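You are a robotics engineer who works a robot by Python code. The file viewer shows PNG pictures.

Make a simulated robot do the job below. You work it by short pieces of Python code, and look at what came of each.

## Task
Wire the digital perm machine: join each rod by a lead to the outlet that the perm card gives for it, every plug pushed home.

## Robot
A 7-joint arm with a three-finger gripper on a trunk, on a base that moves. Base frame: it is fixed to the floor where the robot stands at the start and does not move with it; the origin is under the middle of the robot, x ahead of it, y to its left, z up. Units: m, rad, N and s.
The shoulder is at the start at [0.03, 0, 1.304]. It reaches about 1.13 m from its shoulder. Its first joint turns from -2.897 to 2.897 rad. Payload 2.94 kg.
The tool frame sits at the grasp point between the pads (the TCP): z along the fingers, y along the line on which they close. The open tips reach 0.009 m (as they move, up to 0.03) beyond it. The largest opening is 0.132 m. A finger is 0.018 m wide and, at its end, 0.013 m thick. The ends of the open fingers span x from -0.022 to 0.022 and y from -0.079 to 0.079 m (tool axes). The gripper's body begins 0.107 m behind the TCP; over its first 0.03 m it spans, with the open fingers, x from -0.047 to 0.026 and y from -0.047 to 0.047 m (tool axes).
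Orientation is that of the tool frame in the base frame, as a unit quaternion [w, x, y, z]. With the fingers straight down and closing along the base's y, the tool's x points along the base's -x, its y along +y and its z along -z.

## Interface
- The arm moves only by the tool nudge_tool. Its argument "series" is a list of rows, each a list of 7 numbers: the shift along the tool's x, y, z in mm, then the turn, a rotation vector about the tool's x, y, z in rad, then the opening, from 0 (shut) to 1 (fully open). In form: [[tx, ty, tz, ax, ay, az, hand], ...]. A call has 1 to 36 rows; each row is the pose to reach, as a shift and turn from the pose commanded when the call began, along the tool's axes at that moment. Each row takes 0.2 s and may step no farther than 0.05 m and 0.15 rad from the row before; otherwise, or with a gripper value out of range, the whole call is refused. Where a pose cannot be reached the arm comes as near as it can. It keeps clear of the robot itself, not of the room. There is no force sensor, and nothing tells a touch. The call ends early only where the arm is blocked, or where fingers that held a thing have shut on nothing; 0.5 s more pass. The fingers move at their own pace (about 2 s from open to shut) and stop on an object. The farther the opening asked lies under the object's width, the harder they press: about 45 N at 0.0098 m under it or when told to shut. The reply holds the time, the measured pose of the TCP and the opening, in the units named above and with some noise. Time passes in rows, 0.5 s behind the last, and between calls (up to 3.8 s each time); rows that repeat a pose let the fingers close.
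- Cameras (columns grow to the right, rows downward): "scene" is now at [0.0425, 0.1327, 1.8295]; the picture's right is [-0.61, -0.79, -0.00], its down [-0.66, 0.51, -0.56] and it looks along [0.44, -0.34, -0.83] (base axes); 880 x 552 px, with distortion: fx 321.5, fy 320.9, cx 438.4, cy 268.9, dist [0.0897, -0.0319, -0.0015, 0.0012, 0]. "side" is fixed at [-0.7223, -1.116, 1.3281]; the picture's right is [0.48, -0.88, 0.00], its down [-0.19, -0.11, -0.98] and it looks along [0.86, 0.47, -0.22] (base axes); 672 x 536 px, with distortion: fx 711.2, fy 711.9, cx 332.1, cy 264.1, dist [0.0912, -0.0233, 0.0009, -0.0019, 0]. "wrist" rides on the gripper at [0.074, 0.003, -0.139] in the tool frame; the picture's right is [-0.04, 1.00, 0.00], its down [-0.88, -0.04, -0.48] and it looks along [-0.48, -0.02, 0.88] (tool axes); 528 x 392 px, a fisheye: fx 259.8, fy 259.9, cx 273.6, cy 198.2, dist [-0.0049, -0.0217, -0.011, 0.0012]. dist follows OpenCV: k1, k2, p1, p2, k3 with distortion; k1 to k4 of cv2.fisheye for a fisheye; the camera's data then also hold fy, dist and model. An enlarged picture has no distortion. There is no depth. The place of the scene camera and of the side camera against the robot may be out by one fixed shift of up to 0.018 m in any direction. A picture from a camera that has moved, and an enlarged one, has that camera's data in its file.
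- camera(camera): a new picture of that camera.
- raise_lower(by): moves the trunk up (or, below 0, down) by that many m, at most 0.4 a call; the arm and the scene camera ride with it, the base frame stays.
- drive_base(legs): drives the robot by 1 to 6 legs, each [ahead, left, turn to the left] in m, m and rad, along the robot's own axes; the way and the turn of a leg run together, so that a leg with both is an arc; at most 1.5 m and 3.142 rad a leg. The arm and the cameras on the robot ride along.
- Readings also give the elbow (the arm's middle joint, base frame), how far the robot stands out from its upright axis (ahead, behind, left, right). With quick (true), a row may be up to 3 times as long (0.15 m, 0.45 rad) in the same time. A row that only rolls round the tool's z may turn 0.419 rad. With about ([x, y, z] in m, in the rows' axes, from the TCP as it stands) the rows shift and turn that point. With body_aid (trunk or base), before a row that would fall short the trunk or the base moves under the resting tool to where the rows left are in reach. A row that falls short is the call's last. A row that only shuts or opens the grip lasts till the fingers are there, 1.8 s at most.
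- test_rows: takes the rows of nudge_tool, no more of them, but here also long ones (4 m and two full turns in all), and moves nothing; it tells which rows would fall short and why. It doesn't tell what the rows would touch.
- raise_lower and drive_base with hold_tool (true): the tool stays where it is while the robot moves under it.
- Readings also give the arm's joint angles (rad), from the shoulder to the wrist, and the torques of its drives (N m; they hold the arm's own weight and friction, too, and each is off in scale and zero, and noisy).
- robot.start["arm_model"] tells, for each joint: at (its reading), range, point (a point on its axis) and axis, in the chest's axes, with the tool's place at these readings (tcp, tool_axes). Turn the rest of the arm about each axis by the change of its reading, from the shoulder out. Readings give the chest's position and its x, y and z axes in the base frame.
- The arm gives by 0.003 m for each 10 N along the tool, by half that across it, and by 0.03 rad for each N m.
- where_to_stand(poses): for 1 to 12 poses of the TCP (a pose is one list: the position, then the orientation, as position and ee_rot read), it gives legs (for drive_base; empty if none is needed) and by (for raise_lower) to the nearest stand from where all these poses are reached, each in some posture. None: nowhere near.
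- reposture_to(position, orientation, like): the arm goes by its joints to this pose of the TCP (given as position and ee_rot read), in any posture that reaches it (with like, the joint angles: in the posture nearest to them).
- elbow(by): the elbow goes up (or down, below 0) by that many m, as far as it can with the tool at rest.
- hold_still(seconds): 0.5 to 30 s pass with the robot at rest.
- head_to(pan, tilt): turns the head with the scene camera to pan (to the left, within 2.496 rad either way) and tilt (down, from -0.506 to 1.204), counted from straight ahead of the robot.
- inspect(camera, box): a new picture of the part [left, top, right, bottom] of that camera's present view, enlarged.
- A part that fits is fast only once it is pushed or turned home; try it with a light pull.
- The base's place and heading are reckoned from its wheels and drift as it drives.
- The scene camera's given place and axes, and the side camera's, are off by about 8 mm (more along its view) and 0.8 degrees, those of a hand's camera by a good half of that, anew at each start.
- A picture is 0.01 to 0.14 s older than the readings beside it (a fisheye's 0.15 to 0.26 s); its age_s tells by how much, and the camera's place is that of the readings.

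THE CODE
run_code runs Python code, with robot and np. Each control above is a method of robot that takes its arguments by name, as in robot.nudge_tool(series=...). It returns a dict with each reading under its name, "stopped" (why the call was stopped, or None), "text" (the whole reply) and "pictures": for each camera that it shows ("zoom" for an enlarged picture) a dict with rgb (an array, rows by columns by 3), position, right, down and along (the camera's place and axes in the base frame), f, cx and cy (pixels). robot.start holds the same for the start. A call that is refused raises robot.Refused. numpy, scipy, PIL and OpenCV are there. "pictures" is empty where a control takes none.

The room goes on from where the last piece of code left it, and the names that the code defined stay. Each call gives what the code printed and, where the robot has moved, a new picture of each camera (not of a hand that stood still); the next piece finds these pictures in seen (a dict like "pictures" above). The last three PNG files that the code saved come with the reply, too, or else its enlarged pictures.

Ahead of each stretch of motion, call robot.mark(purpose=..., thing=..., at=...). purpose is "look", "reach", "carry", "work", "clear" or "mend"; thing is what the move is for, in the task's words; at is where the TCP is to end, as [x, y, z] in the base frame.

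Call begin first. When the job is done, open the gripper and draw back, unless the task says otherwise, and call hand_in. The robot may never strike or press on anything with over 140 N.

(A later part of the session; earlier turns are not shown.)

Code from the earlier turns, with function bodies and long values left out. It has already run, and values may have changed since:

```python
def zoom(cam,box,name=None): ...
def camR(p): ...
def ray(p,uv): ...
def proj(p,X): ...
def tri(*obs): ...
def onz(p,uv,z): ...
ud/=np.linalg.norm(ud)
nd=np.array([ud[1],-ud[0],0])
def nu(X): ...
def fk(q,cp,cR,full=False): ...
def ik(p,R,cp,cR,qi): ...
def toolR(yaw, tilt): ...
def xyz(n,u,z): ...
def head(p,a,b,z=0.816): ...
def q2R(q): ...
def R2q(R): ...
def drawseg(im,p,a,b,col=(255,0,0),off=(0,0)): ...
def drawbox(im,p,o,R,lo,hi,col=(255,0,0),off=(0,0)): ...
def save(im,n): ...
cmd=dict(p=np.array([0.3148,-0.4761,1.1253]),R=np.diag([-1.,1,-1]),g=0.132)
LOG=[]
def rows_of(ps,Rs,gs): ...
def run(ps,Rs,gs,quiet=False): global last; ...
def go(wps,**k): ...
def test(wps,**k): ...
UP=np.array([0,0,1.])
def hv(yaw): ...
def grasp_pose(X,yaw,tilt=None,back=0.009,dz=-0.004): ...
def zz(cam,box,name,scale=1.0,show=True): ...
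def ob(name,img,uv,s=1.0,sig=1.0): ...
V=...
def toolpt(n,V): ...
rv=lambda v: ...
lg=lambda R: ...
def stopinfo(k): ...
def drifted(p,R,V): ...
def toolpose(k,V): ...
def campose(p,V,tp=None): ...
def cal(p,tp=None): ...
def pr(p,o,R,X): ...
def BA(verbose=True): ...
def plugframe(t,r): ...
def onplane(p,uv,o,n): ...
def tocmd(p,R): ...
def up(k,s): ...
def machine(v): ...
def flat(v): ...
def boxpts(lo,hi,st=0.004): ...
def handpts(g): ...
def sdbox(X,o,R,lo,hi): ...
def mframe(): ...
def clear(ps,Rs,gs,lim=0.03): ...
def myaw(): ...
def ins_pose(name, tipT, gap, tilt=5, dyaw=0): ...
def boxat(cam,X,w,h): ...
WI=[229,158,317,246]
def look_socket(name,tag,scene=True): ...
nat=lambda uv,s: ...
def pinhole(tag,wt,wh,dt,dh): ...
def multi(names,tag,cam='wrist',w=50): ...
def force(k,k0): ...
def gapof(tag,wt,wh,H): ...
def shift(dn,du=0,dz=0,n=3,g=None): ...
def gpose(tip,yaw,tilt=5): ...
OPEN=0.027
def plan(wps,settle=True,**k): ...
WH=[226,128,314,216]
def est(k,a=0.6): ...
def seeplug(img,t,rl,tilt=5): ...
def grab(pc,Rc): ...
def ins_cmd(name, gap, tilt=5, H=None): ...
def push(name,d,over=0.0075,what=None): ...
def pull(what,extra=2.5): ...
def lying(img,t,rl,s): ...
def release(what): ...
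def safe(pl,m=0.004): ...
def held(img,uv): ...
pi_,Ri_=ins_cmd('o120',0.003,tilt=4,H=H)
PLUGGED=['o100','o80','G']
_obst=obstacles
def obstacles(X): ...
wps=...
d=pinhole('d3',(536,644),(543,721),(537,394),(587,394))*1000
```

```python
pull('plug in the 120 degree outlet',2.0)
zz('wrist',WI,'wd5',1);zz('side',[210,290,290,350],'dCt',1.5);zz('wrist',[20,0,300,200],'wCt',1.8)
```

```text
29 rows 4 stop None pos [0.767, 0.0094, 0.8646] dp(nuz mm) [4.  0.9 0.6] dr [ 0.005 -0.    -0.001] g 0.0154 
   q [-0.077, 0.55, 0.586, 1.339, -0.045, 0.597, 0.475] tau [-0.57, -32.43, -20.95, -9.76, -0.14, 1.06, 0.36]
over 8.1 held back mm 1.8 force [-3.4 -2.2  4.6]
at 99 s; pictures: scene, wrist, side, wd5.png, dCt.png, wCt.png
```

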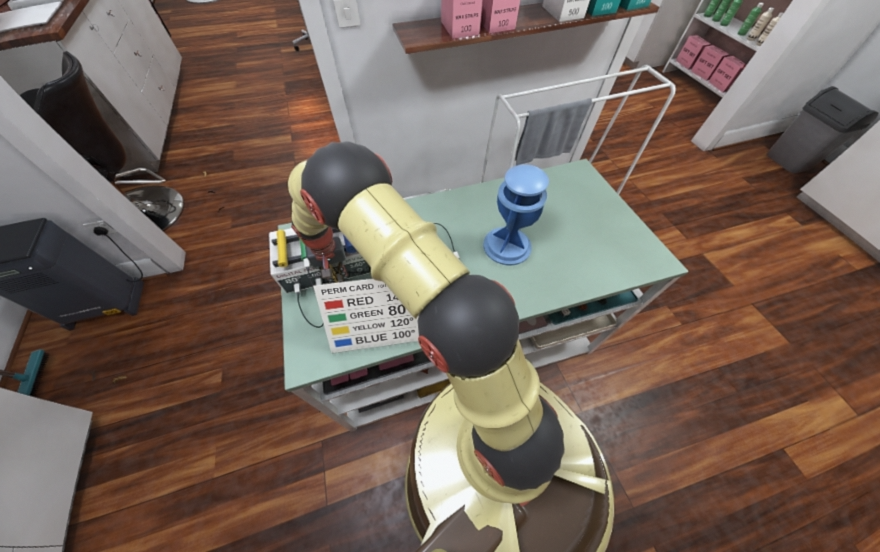

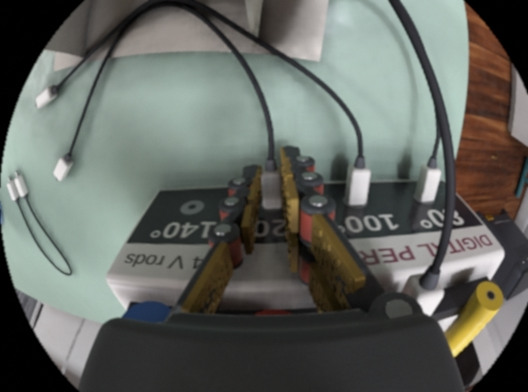

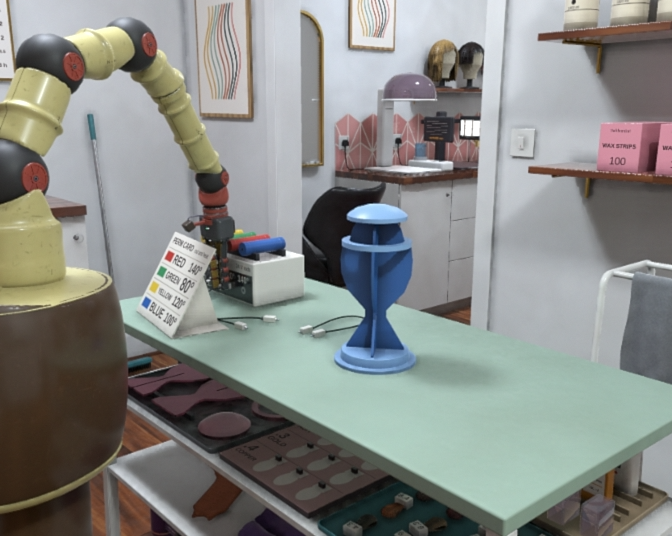

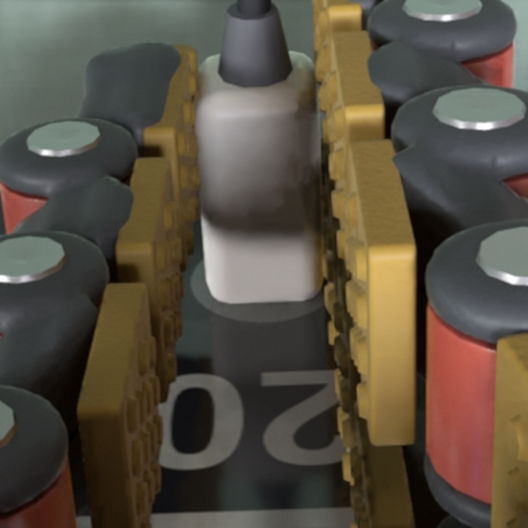

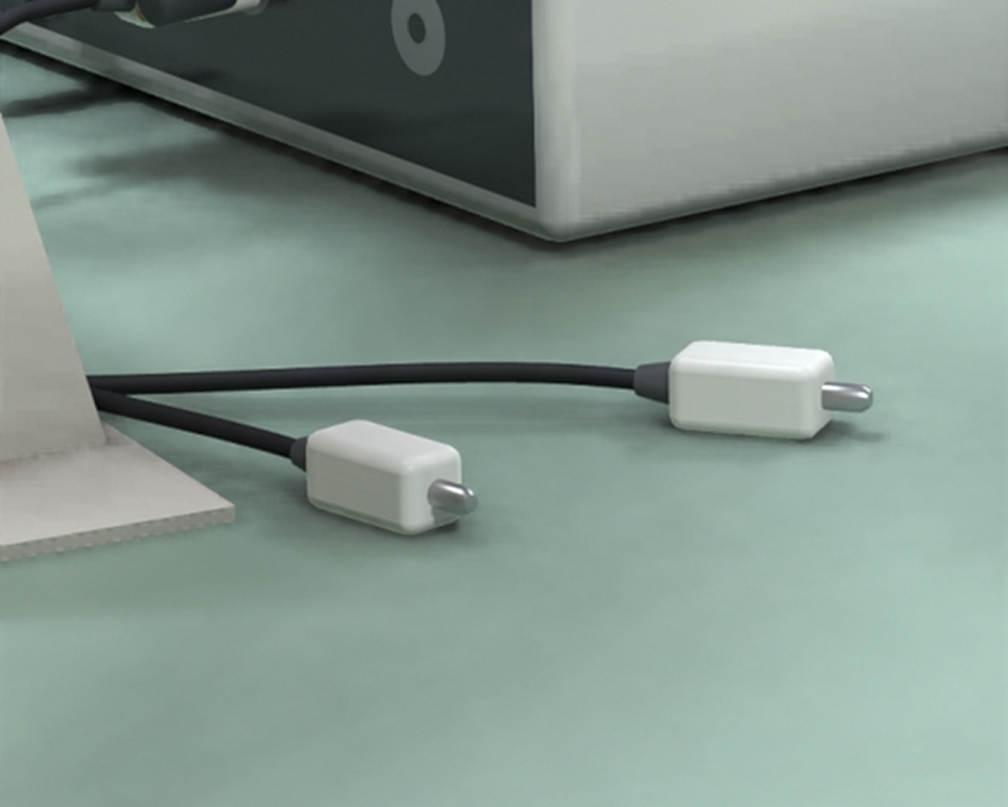

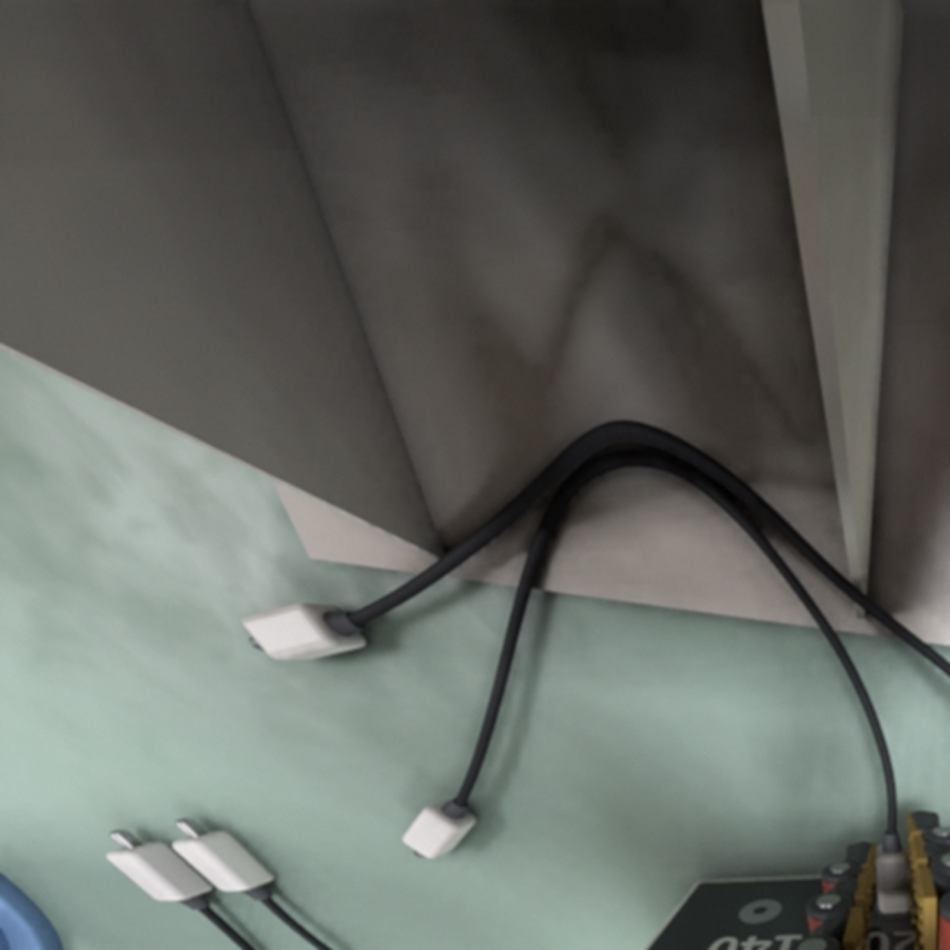

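```python
Ct,Cy=lying('dCt',(859,398),(638,379),1.5);Dt,Dy=lying('dCt',(463,500),(297,453),1.5)
gp,gR=gpose(Ct,Cy)
wps=[(cmd['p']+UP*0.03-nd*0.003,None,OPEN),(cmd['p']+UP*0.09-nd*0.012-ud*0.01,None,None),(xyz(0.685,0.15,0.975),toolR(-50,5),None),(gp+UP*0.09,gR,None),(gp+UP*0.035,gR,None)]
safe(plan(wps,v=0.036),0.002);clear([gp],[gR],[OPEN])
release('plug in the 120 degree outlet');PLUGGED.append('o120')
robot.mark(purpose='reach',thing='free plug of the third lead',at=gp.tolist())
r=go(wps,v=0.036)
zz('wrist',WH,'we0',2)
```

```text
[0.715  0.0212 0.8075] [0.6902 0.0588 0.8075] -76.71013259816682 0.04510050236567197
[0.6205 0.0175 0.8075] [0.6135 0.0617 0.8075] -101.11221759588156 0.04468635409204879
clearance {'body-rodR': (17.5, 0), 'body-rodB': (19.6, 0), 'cam-card': (13.2, 0), 'fing-box': (4.3, 0), 'fing-rodR': (9.0, 0), 'fing-rodG': (19.4, 1), 'fing-rodB': (14.6, 5)}
clearance {}
30 rows 1 stop None pos [0.7645, 0.0097, 0.8664] dp(nuz mm) [1.5 0.3 2.4] dr [ 0.002  0.002 -0.001] g 0.0273 
   q [-0.079, 0.545, 0.588, 1.344, -0.047, 0.595, 0.476] tau [-1.51, -31.61, -20.77, -10.91, -0.18, -0.18, 0.37]
31 rows 15 stop None pos [0.6704, -0.1956, 0.8678] dp(nuz mm) [ 0.5 -2.2  1.3] dr [ 0.007  0.003 -0.006] g 0.0273 
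   q [0.25, 0.398, 0.674, 1.503, -0.143, 0.527, 1.213] tau [-1.33, -28.13, -19.84, -9.91, -0.27, 0.08, 0.34]
at 104 s; pictures: scene, wrist, side, we0.png
```

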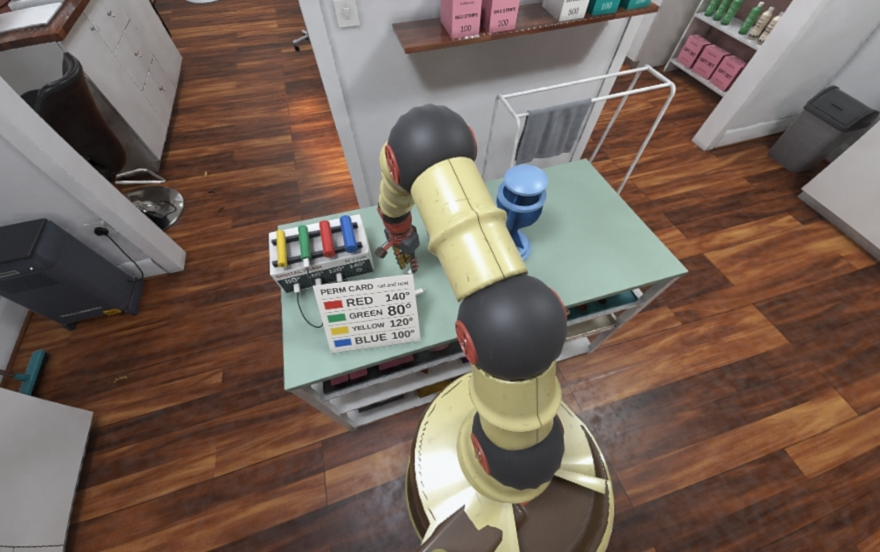

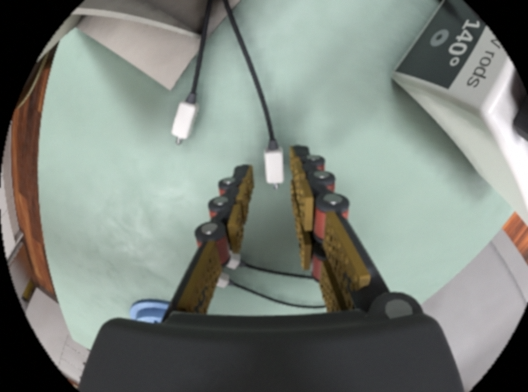

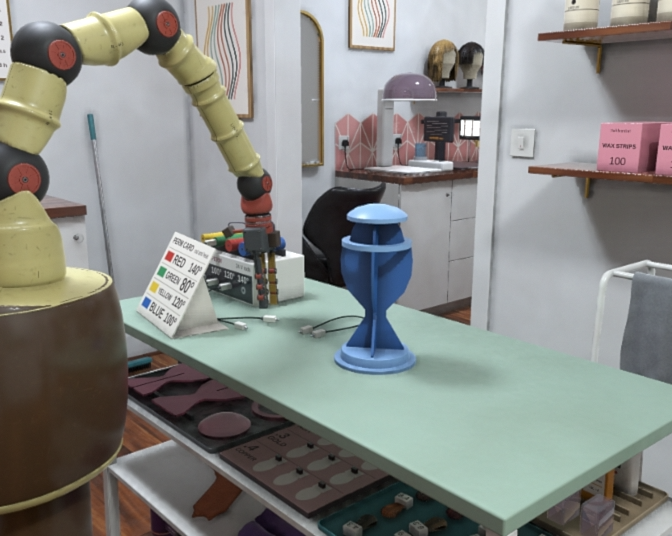

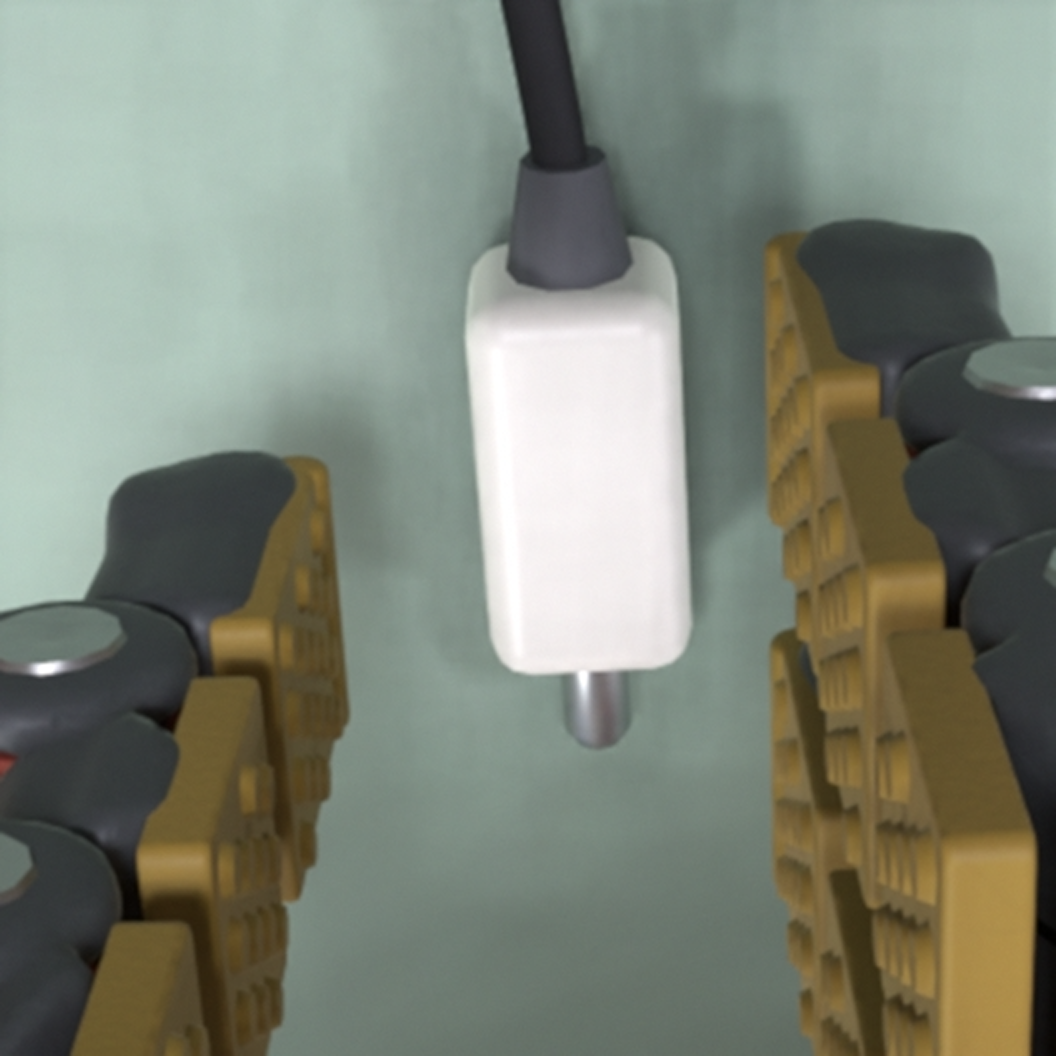

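```python
pc,Rc=seeplug('we0',(597,716),(562,157))
assert np.linalg.norm((pc-cmd['p'])[:2])<0.007
r=grab(pc,Rc)
zz('wrist',WI,'we1',2)
```

```text
tip [0.7158 0.0225 0.8075] yaw -76.09 len 0.0449 move (tool mm) [ 2.   1.4 35. ] [-0.  -0.1 -0.7]
32 rows 6 stop None pos [0.6736, -0.1905, 0.8315] dp(nuz mm) [ 1.7  1.2 -0. ] dr [ 0.003  0.004 -0.002] g 0.0151 
   q [0.243, 0.456, 0.698, 1.473, -0.166, 0.476, 1.227] tau [-1.56, -28.12, -19.06, -9.62, -0.22, -0.14, 0.32]
at 107 s; pictures: scene, wrist, side, we1.png
```

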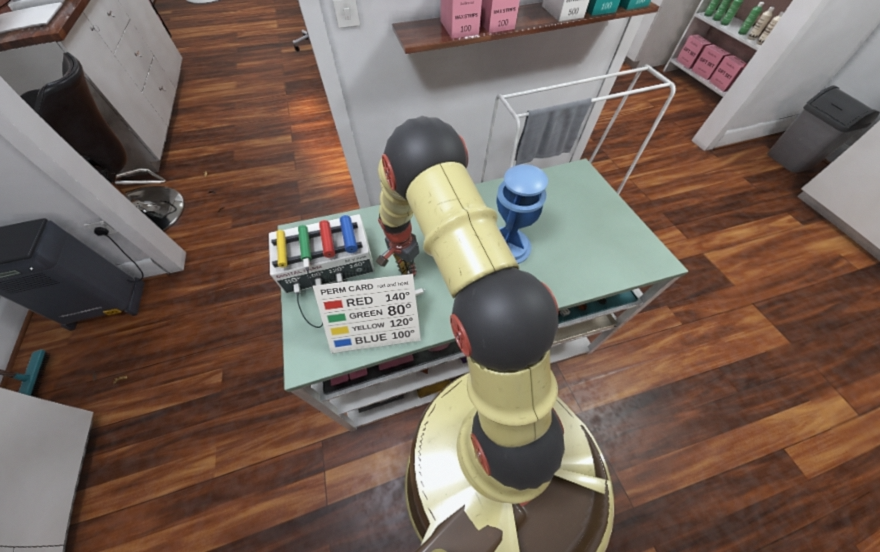

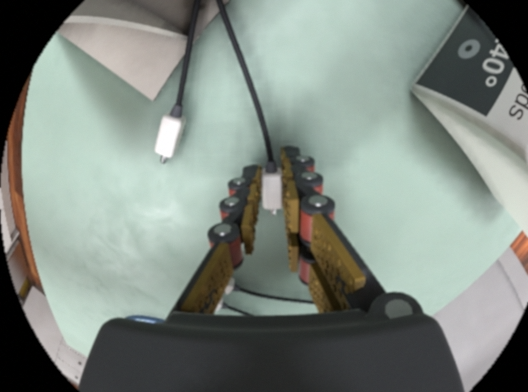

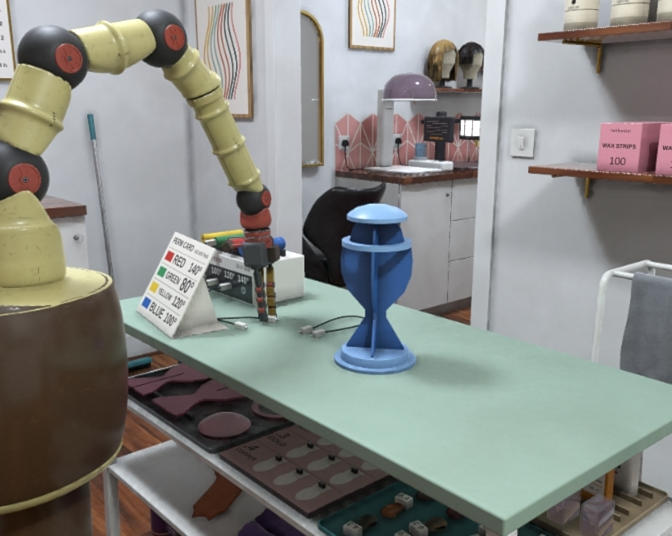

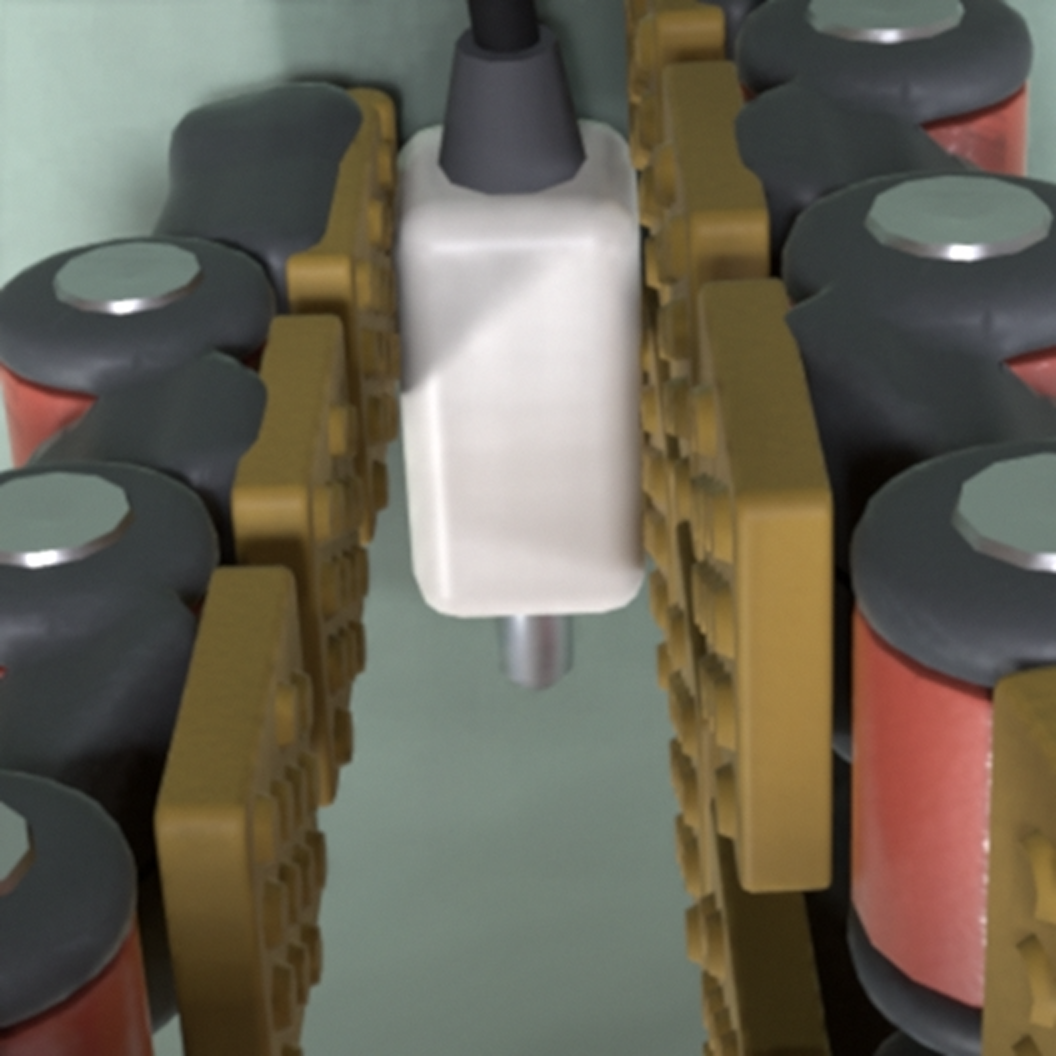

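```python
H=held('we1',(537,654))
pi_,Ri_=ins_cmd('Y',0.002,H=H);pi_=pi_+mframe()@np.array([0,0.0008,-0.0006])
robot.mark(purpose='carry',thing='third lead, plug for the yellow rod',at=pi_.tolist())
wps=[(cmd['p']+UP*0.05,None,None),(xyz(0.715,0.075,1.0),toolR(-60,5),None),(xyz(0.725,0.19,1.10),toolR(-38,5),None),(xyz(0.72,0.33,1.10),Ri_,None),(pi_+UP*0.06-nd*0.008,None,None),(pi_+UP*0.012-nd*0.005,None,None),(pi_,None,None)]
r=run(*safe(plan(wps,v=0.028,w=0.11,rnd=0.016),0.003));k0=len(LOG)-1
look_socket('Y','e2',False)
```

```text
H [-0.0313 -0.0001  0.0283]
clearance {'fing-rodY': (15.2, 25)}
33 rows 26 stop None pos [0.7999, 0.1352, 0.9757] dp(nuz mm) [ 2.6 -0.4  2.1] dr [-0.002 -0.    -0.003] g 0.0151 
   q [-0.265, 0.531, 0.466, 1.236, -0.072, 0.834, 0.67] tau [-0.67, -32.23, -22.61, -13.67, -0.08, -0.02, 0.32]
at 113 s; pictures: scene, wrist, side, we2.png, de2.png
```

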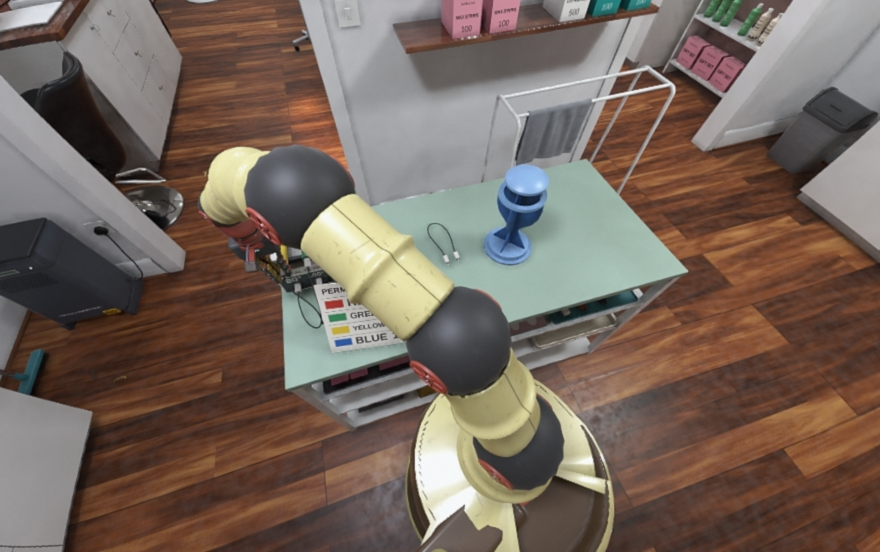

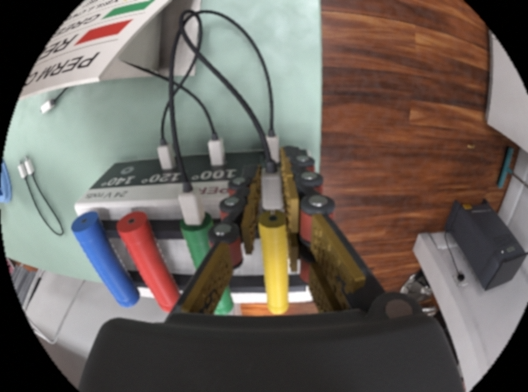

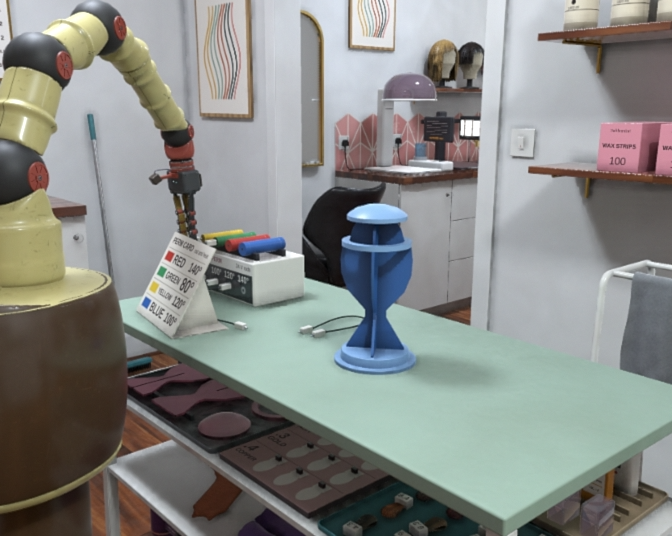

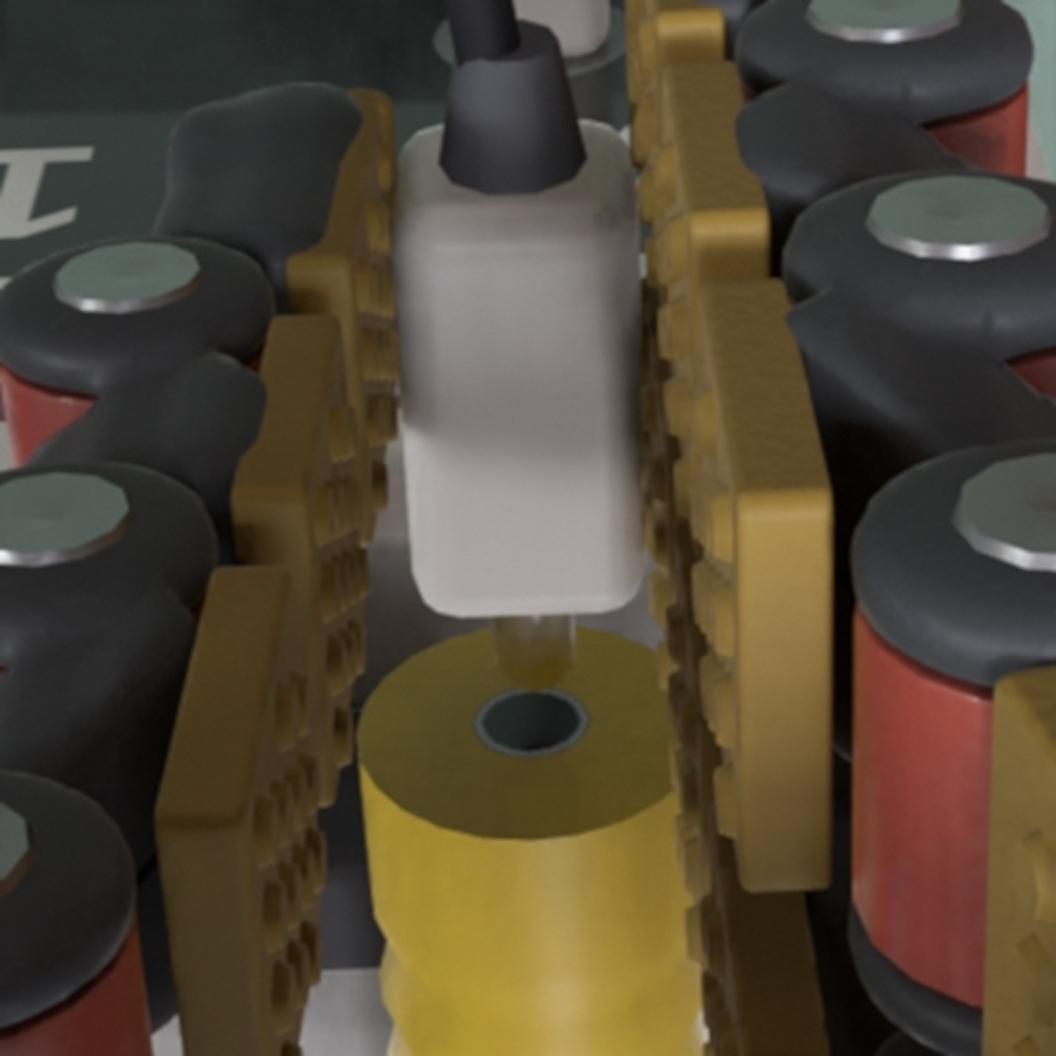

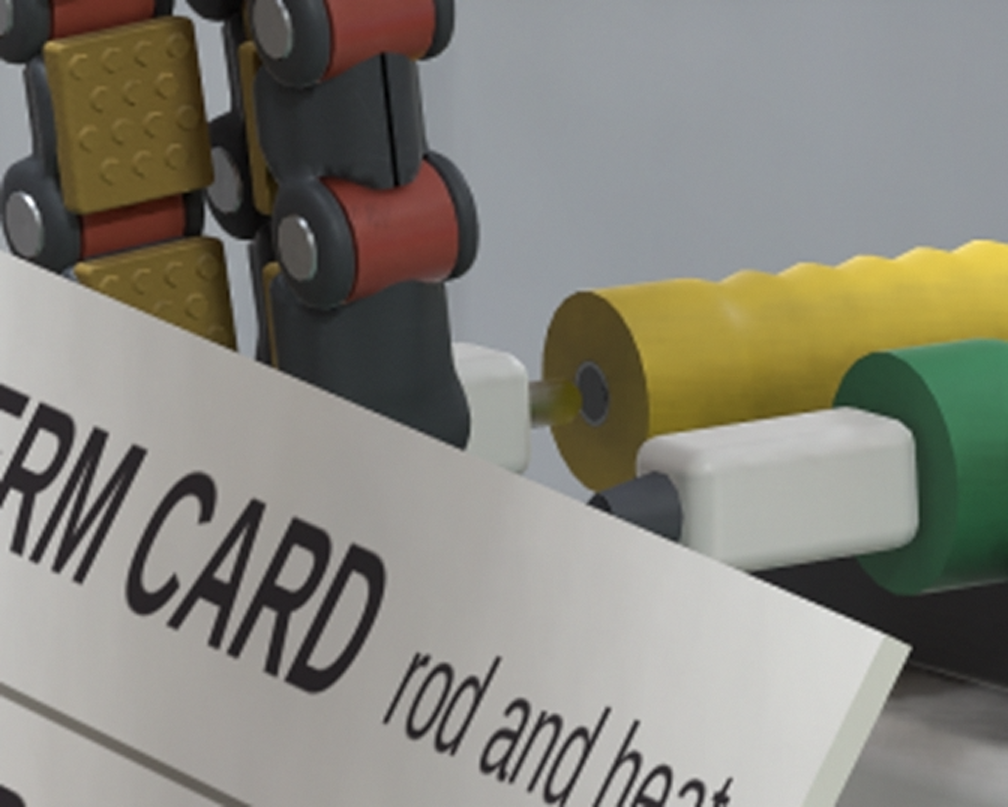

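```python
d=pinhole('e2',(536,653),(531,721),(560,402),(592,394))*1000
assert abs(d[1])<3 and abs(d[2])<3
r=push('Y',d,over=0.007,what='plug into the yellow rod')
look_socket('Y','e3',False)
```

```text
hole - pin centre (n,u,z mm) [ 4.9501 -0.5686  1.0734] [0.0007, 0.0007] [0.0002, 0.0002] tip in tool [-0.0321 -0.0002  0.0296]
34 rows 10 stop None pos [0.8113, 0.1321, 0.9757] dp(nuz mm) [-5.1  1.4  1. ] dr [0.002 0.011 0.001] g 0.0151 
   q [-0.248, 0.576, 0.443, 1.189, -0.056, 0.871, 0.639] tau [7.97, -33.87, -26.38, -19.13, -2.74, -3.56, 0.35]
force [17.3 -2.4 -2.4]
at 115 s; pictures: scene, wrist, side, we3.png, de3.png
```

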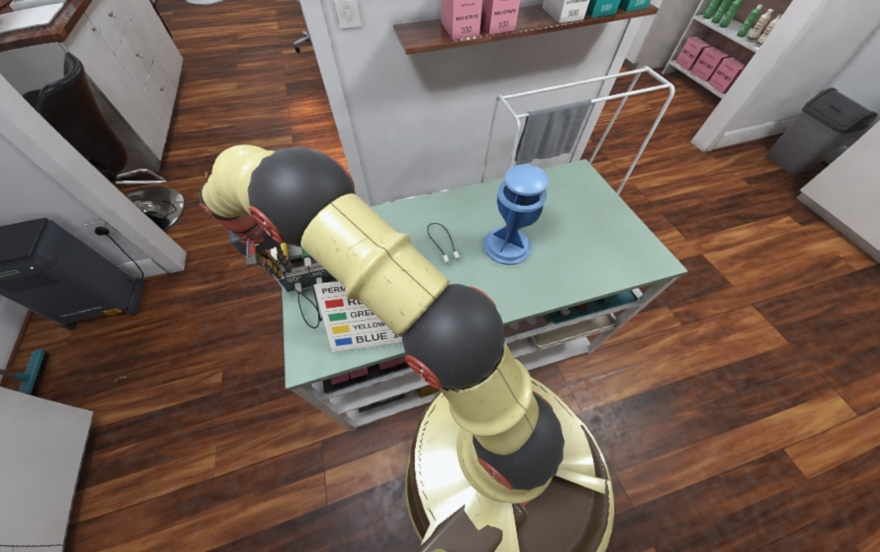

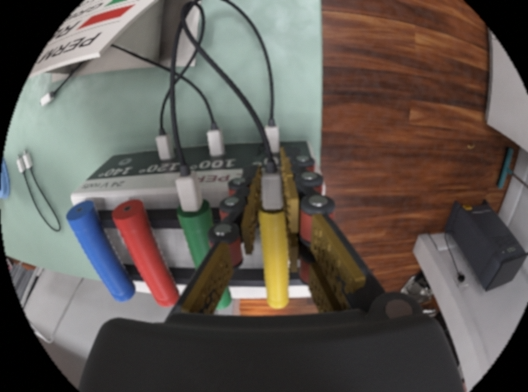

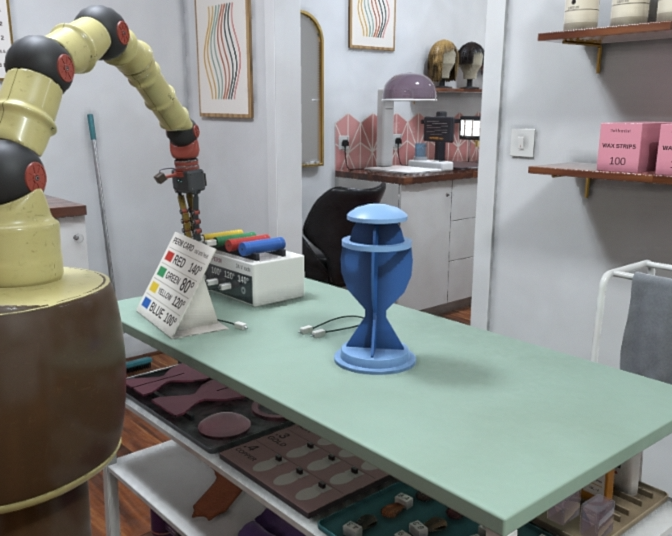

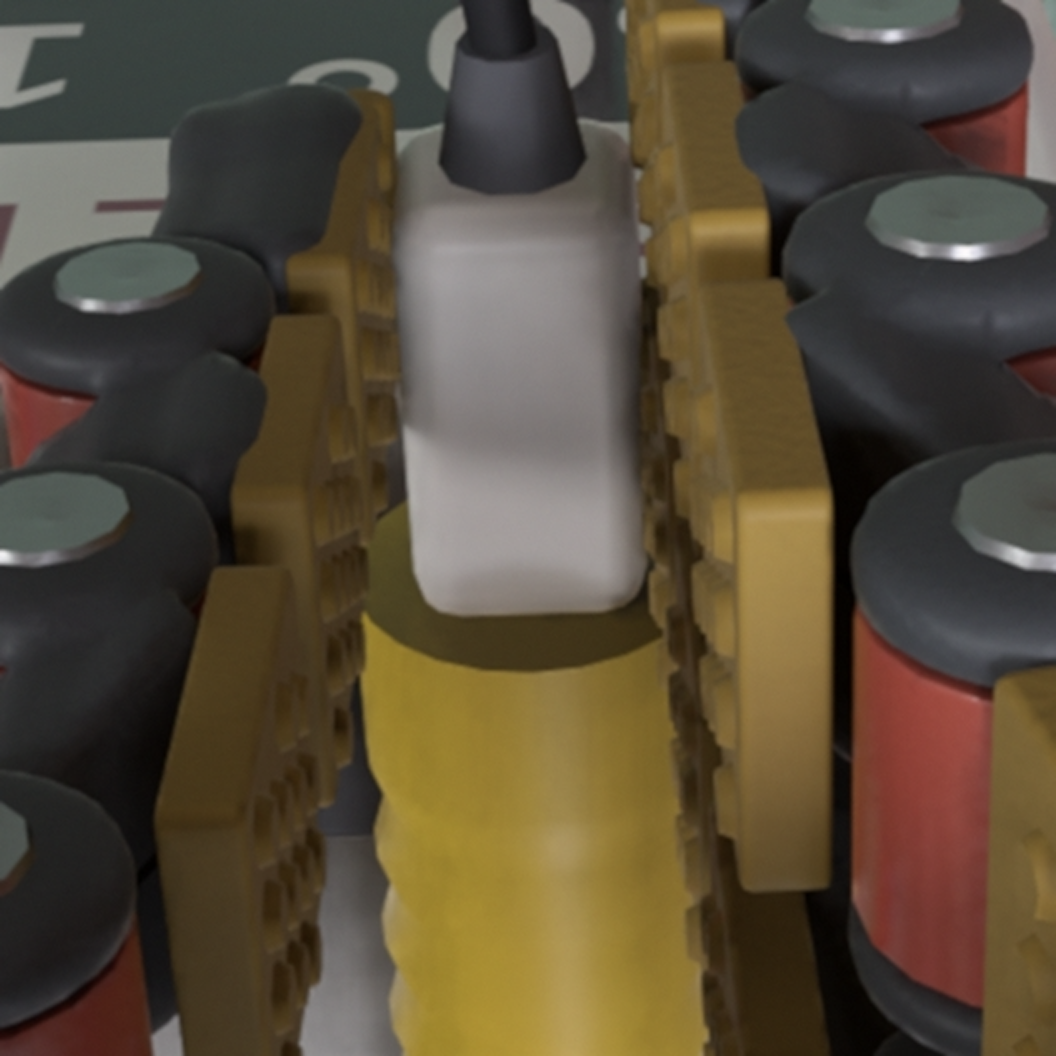

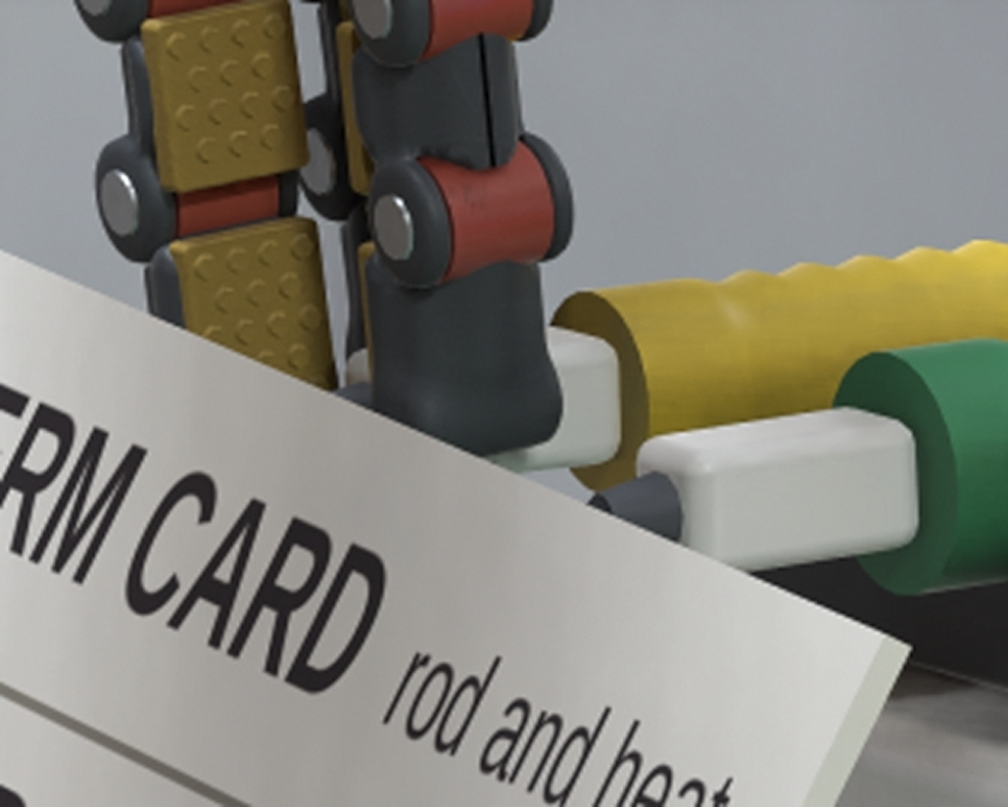

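```python
pull('plug in the yellow rod',2.0)
zz('wrist',WI,'we4',1);zz('side',[290,305,350,353],'dB2',1.5);zz('scene',[415,215,485,270],'sB2')
```

```text
35 rows 4 stop None pos [0.8109, 0.132, 0.9753] dp(nuz mm) [4.3 1.  0.6] dr [ 0.004 -0.001  0.001] g 0.0151 
   q [-0.253, 0.55, 0.454, 1.213, -0.066, 0.845, 0.651] tau [-0.5, -34.47, -22.3, -12.06, -0.53, 1.02, 0.43]
over 7.7 held back mm 1.7 force [-2.2 -3.8  2.8]
at 116 s; pictures: scene, wrist, side, we4.png, dB2.png, sB2.png
```

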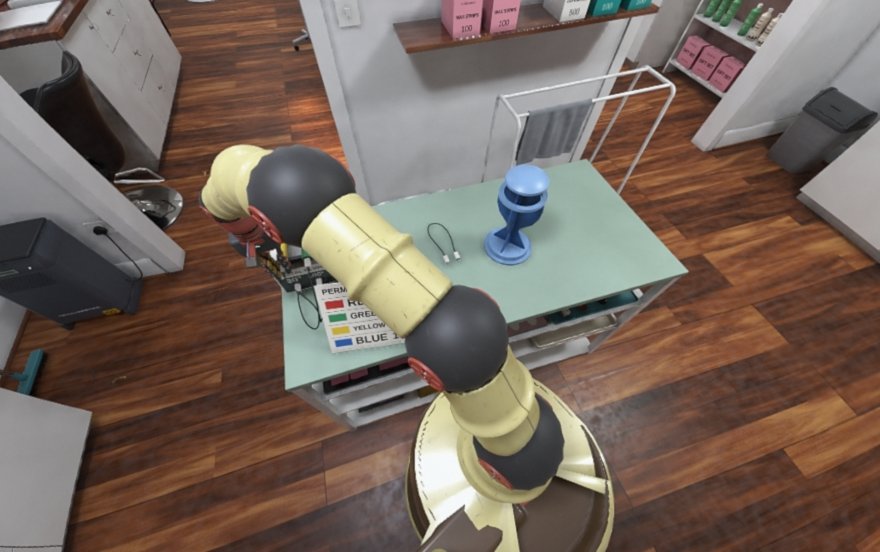

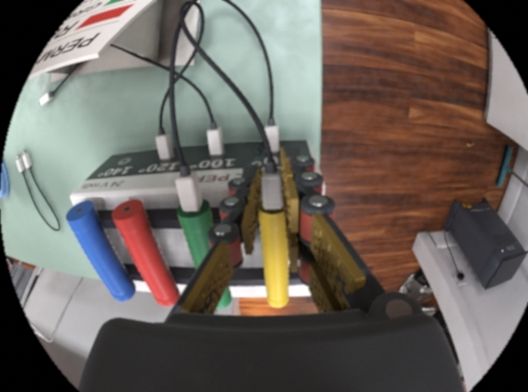

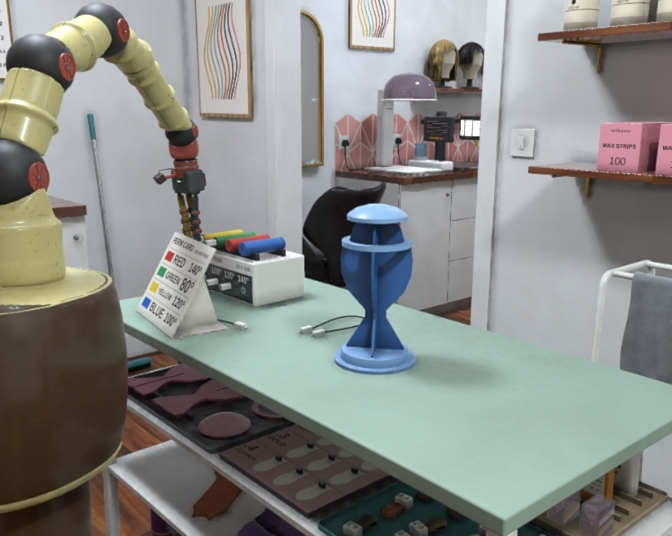

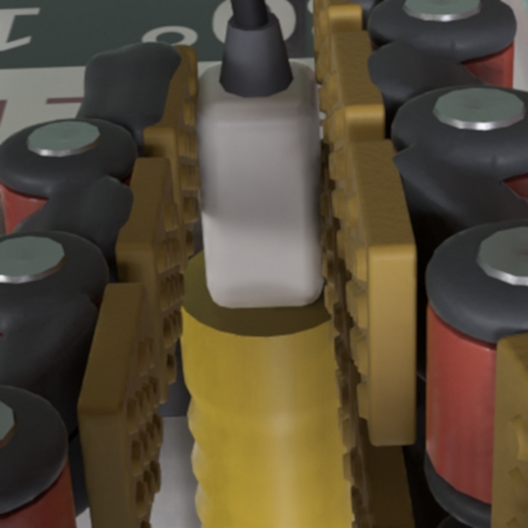

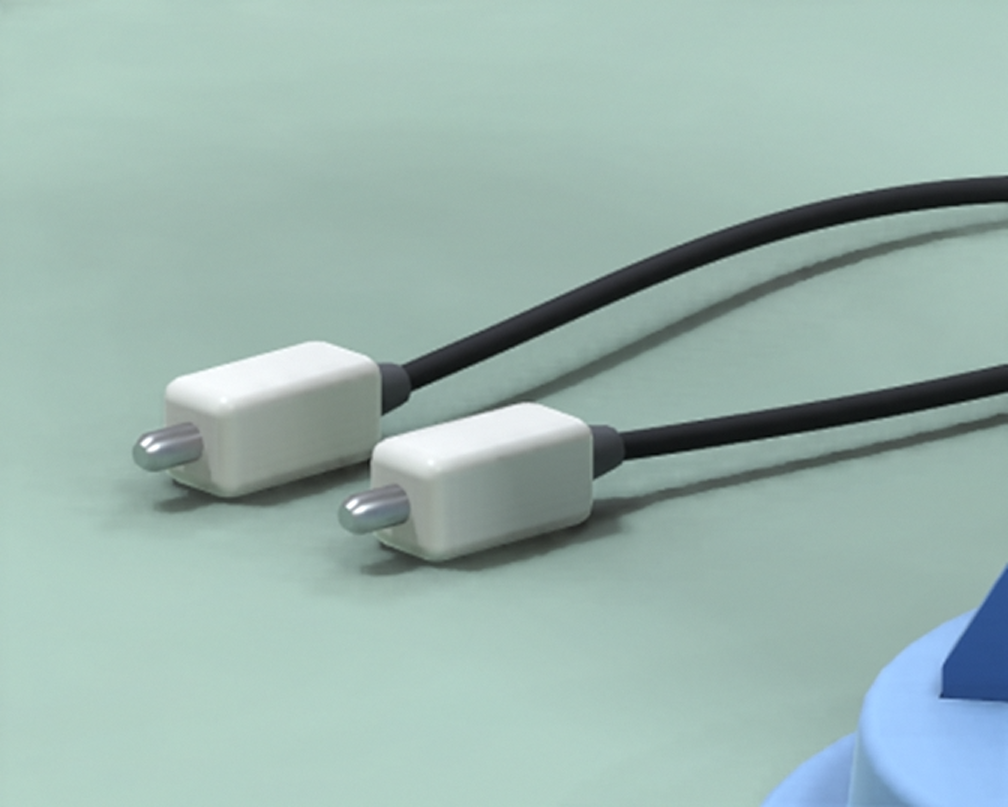

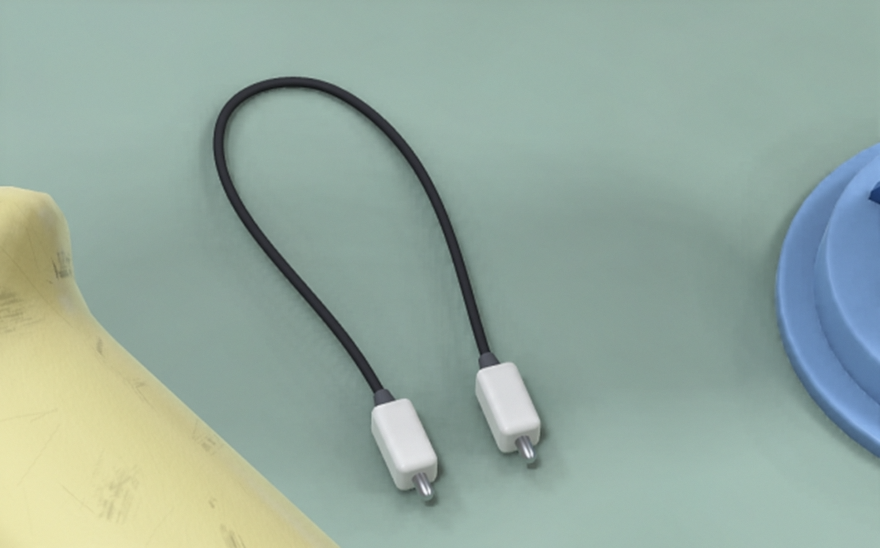

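```python
Bt,By=lying('dB2',(357,514),(618,445),1.5)
gp,gR=gpose(Bt,By,4)
wps=[(cmd['p']+UP*0.03-nd*0.004,None,OPEN),(cmd['p']+UP*0.07-nd*0.004-ud*0.015,toolR(-28,5),None),(xyz(0.72,0.17,1.06),toolR(-100,3),None),(xyz(0.725,-0.06,1.0),toolR(-170,4),None),(gp+UP*0.075,gR,None),(gp+UP*0.035,gR,None)]
safe(plan(wps,v=0.04,w=0.143),0.002)
a=plan(wps+[(gp,gR,None)],v=0.04,w=0.143);t=robot.test_rows(series=[[float(x) for x in row] for row in rows_of(*a)])['text'];print(t);assert 'every row' in t
release('plug in the yellow rod');PLUGGED.append('Y')
robot.mark(purpose='reach',thing='plug of the fourth lead',at=gp.tolist())
r=go(wps,v=0.04,w=0.143)
zz('wrist',WH,'wf0',2);zz('side',[210,290,290,350],'dDt2',1.5)
```

```text
[ 0.6965 -0.1254  0.8075] [ 0.7429 -0.1257  0.8075] 159.5802650469629 0.046360594402813385
clearance {'fing-rodY': (6.3, 0)}
every row is in reach
36 rows 1 stop None pos [0.8097, 0.1311, 0.9774] dp(nuz mm) [ 3.5 -0.2  2.7] dr [ 0.001  0.001 -0.007] g 0.027 
   q [-0.255, 0.548, 0.456, 1.215, -0.068, 0.846, 0.663] tau [-1.28, -32.94, -21.99, -12.86, -0.2, -0.15, 0.35]
37 rows 27 stop None pos [0.6419, -0.3677, 0.8677] dp(nuz mm) [1.1 0.5 1.1] dr [ 0.002  0.002 -0.007] g 0.027 
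   q [0.565, 0.56, 0.585, 1.309, -0.017, 0.75, 2.95] tau [-1.23, -31.12, -20.69, -11.35, -0.25, 0.33, 0.37]
at 124 s; pictures: scene, wrist, side, wf0.png, dDt2.png
```

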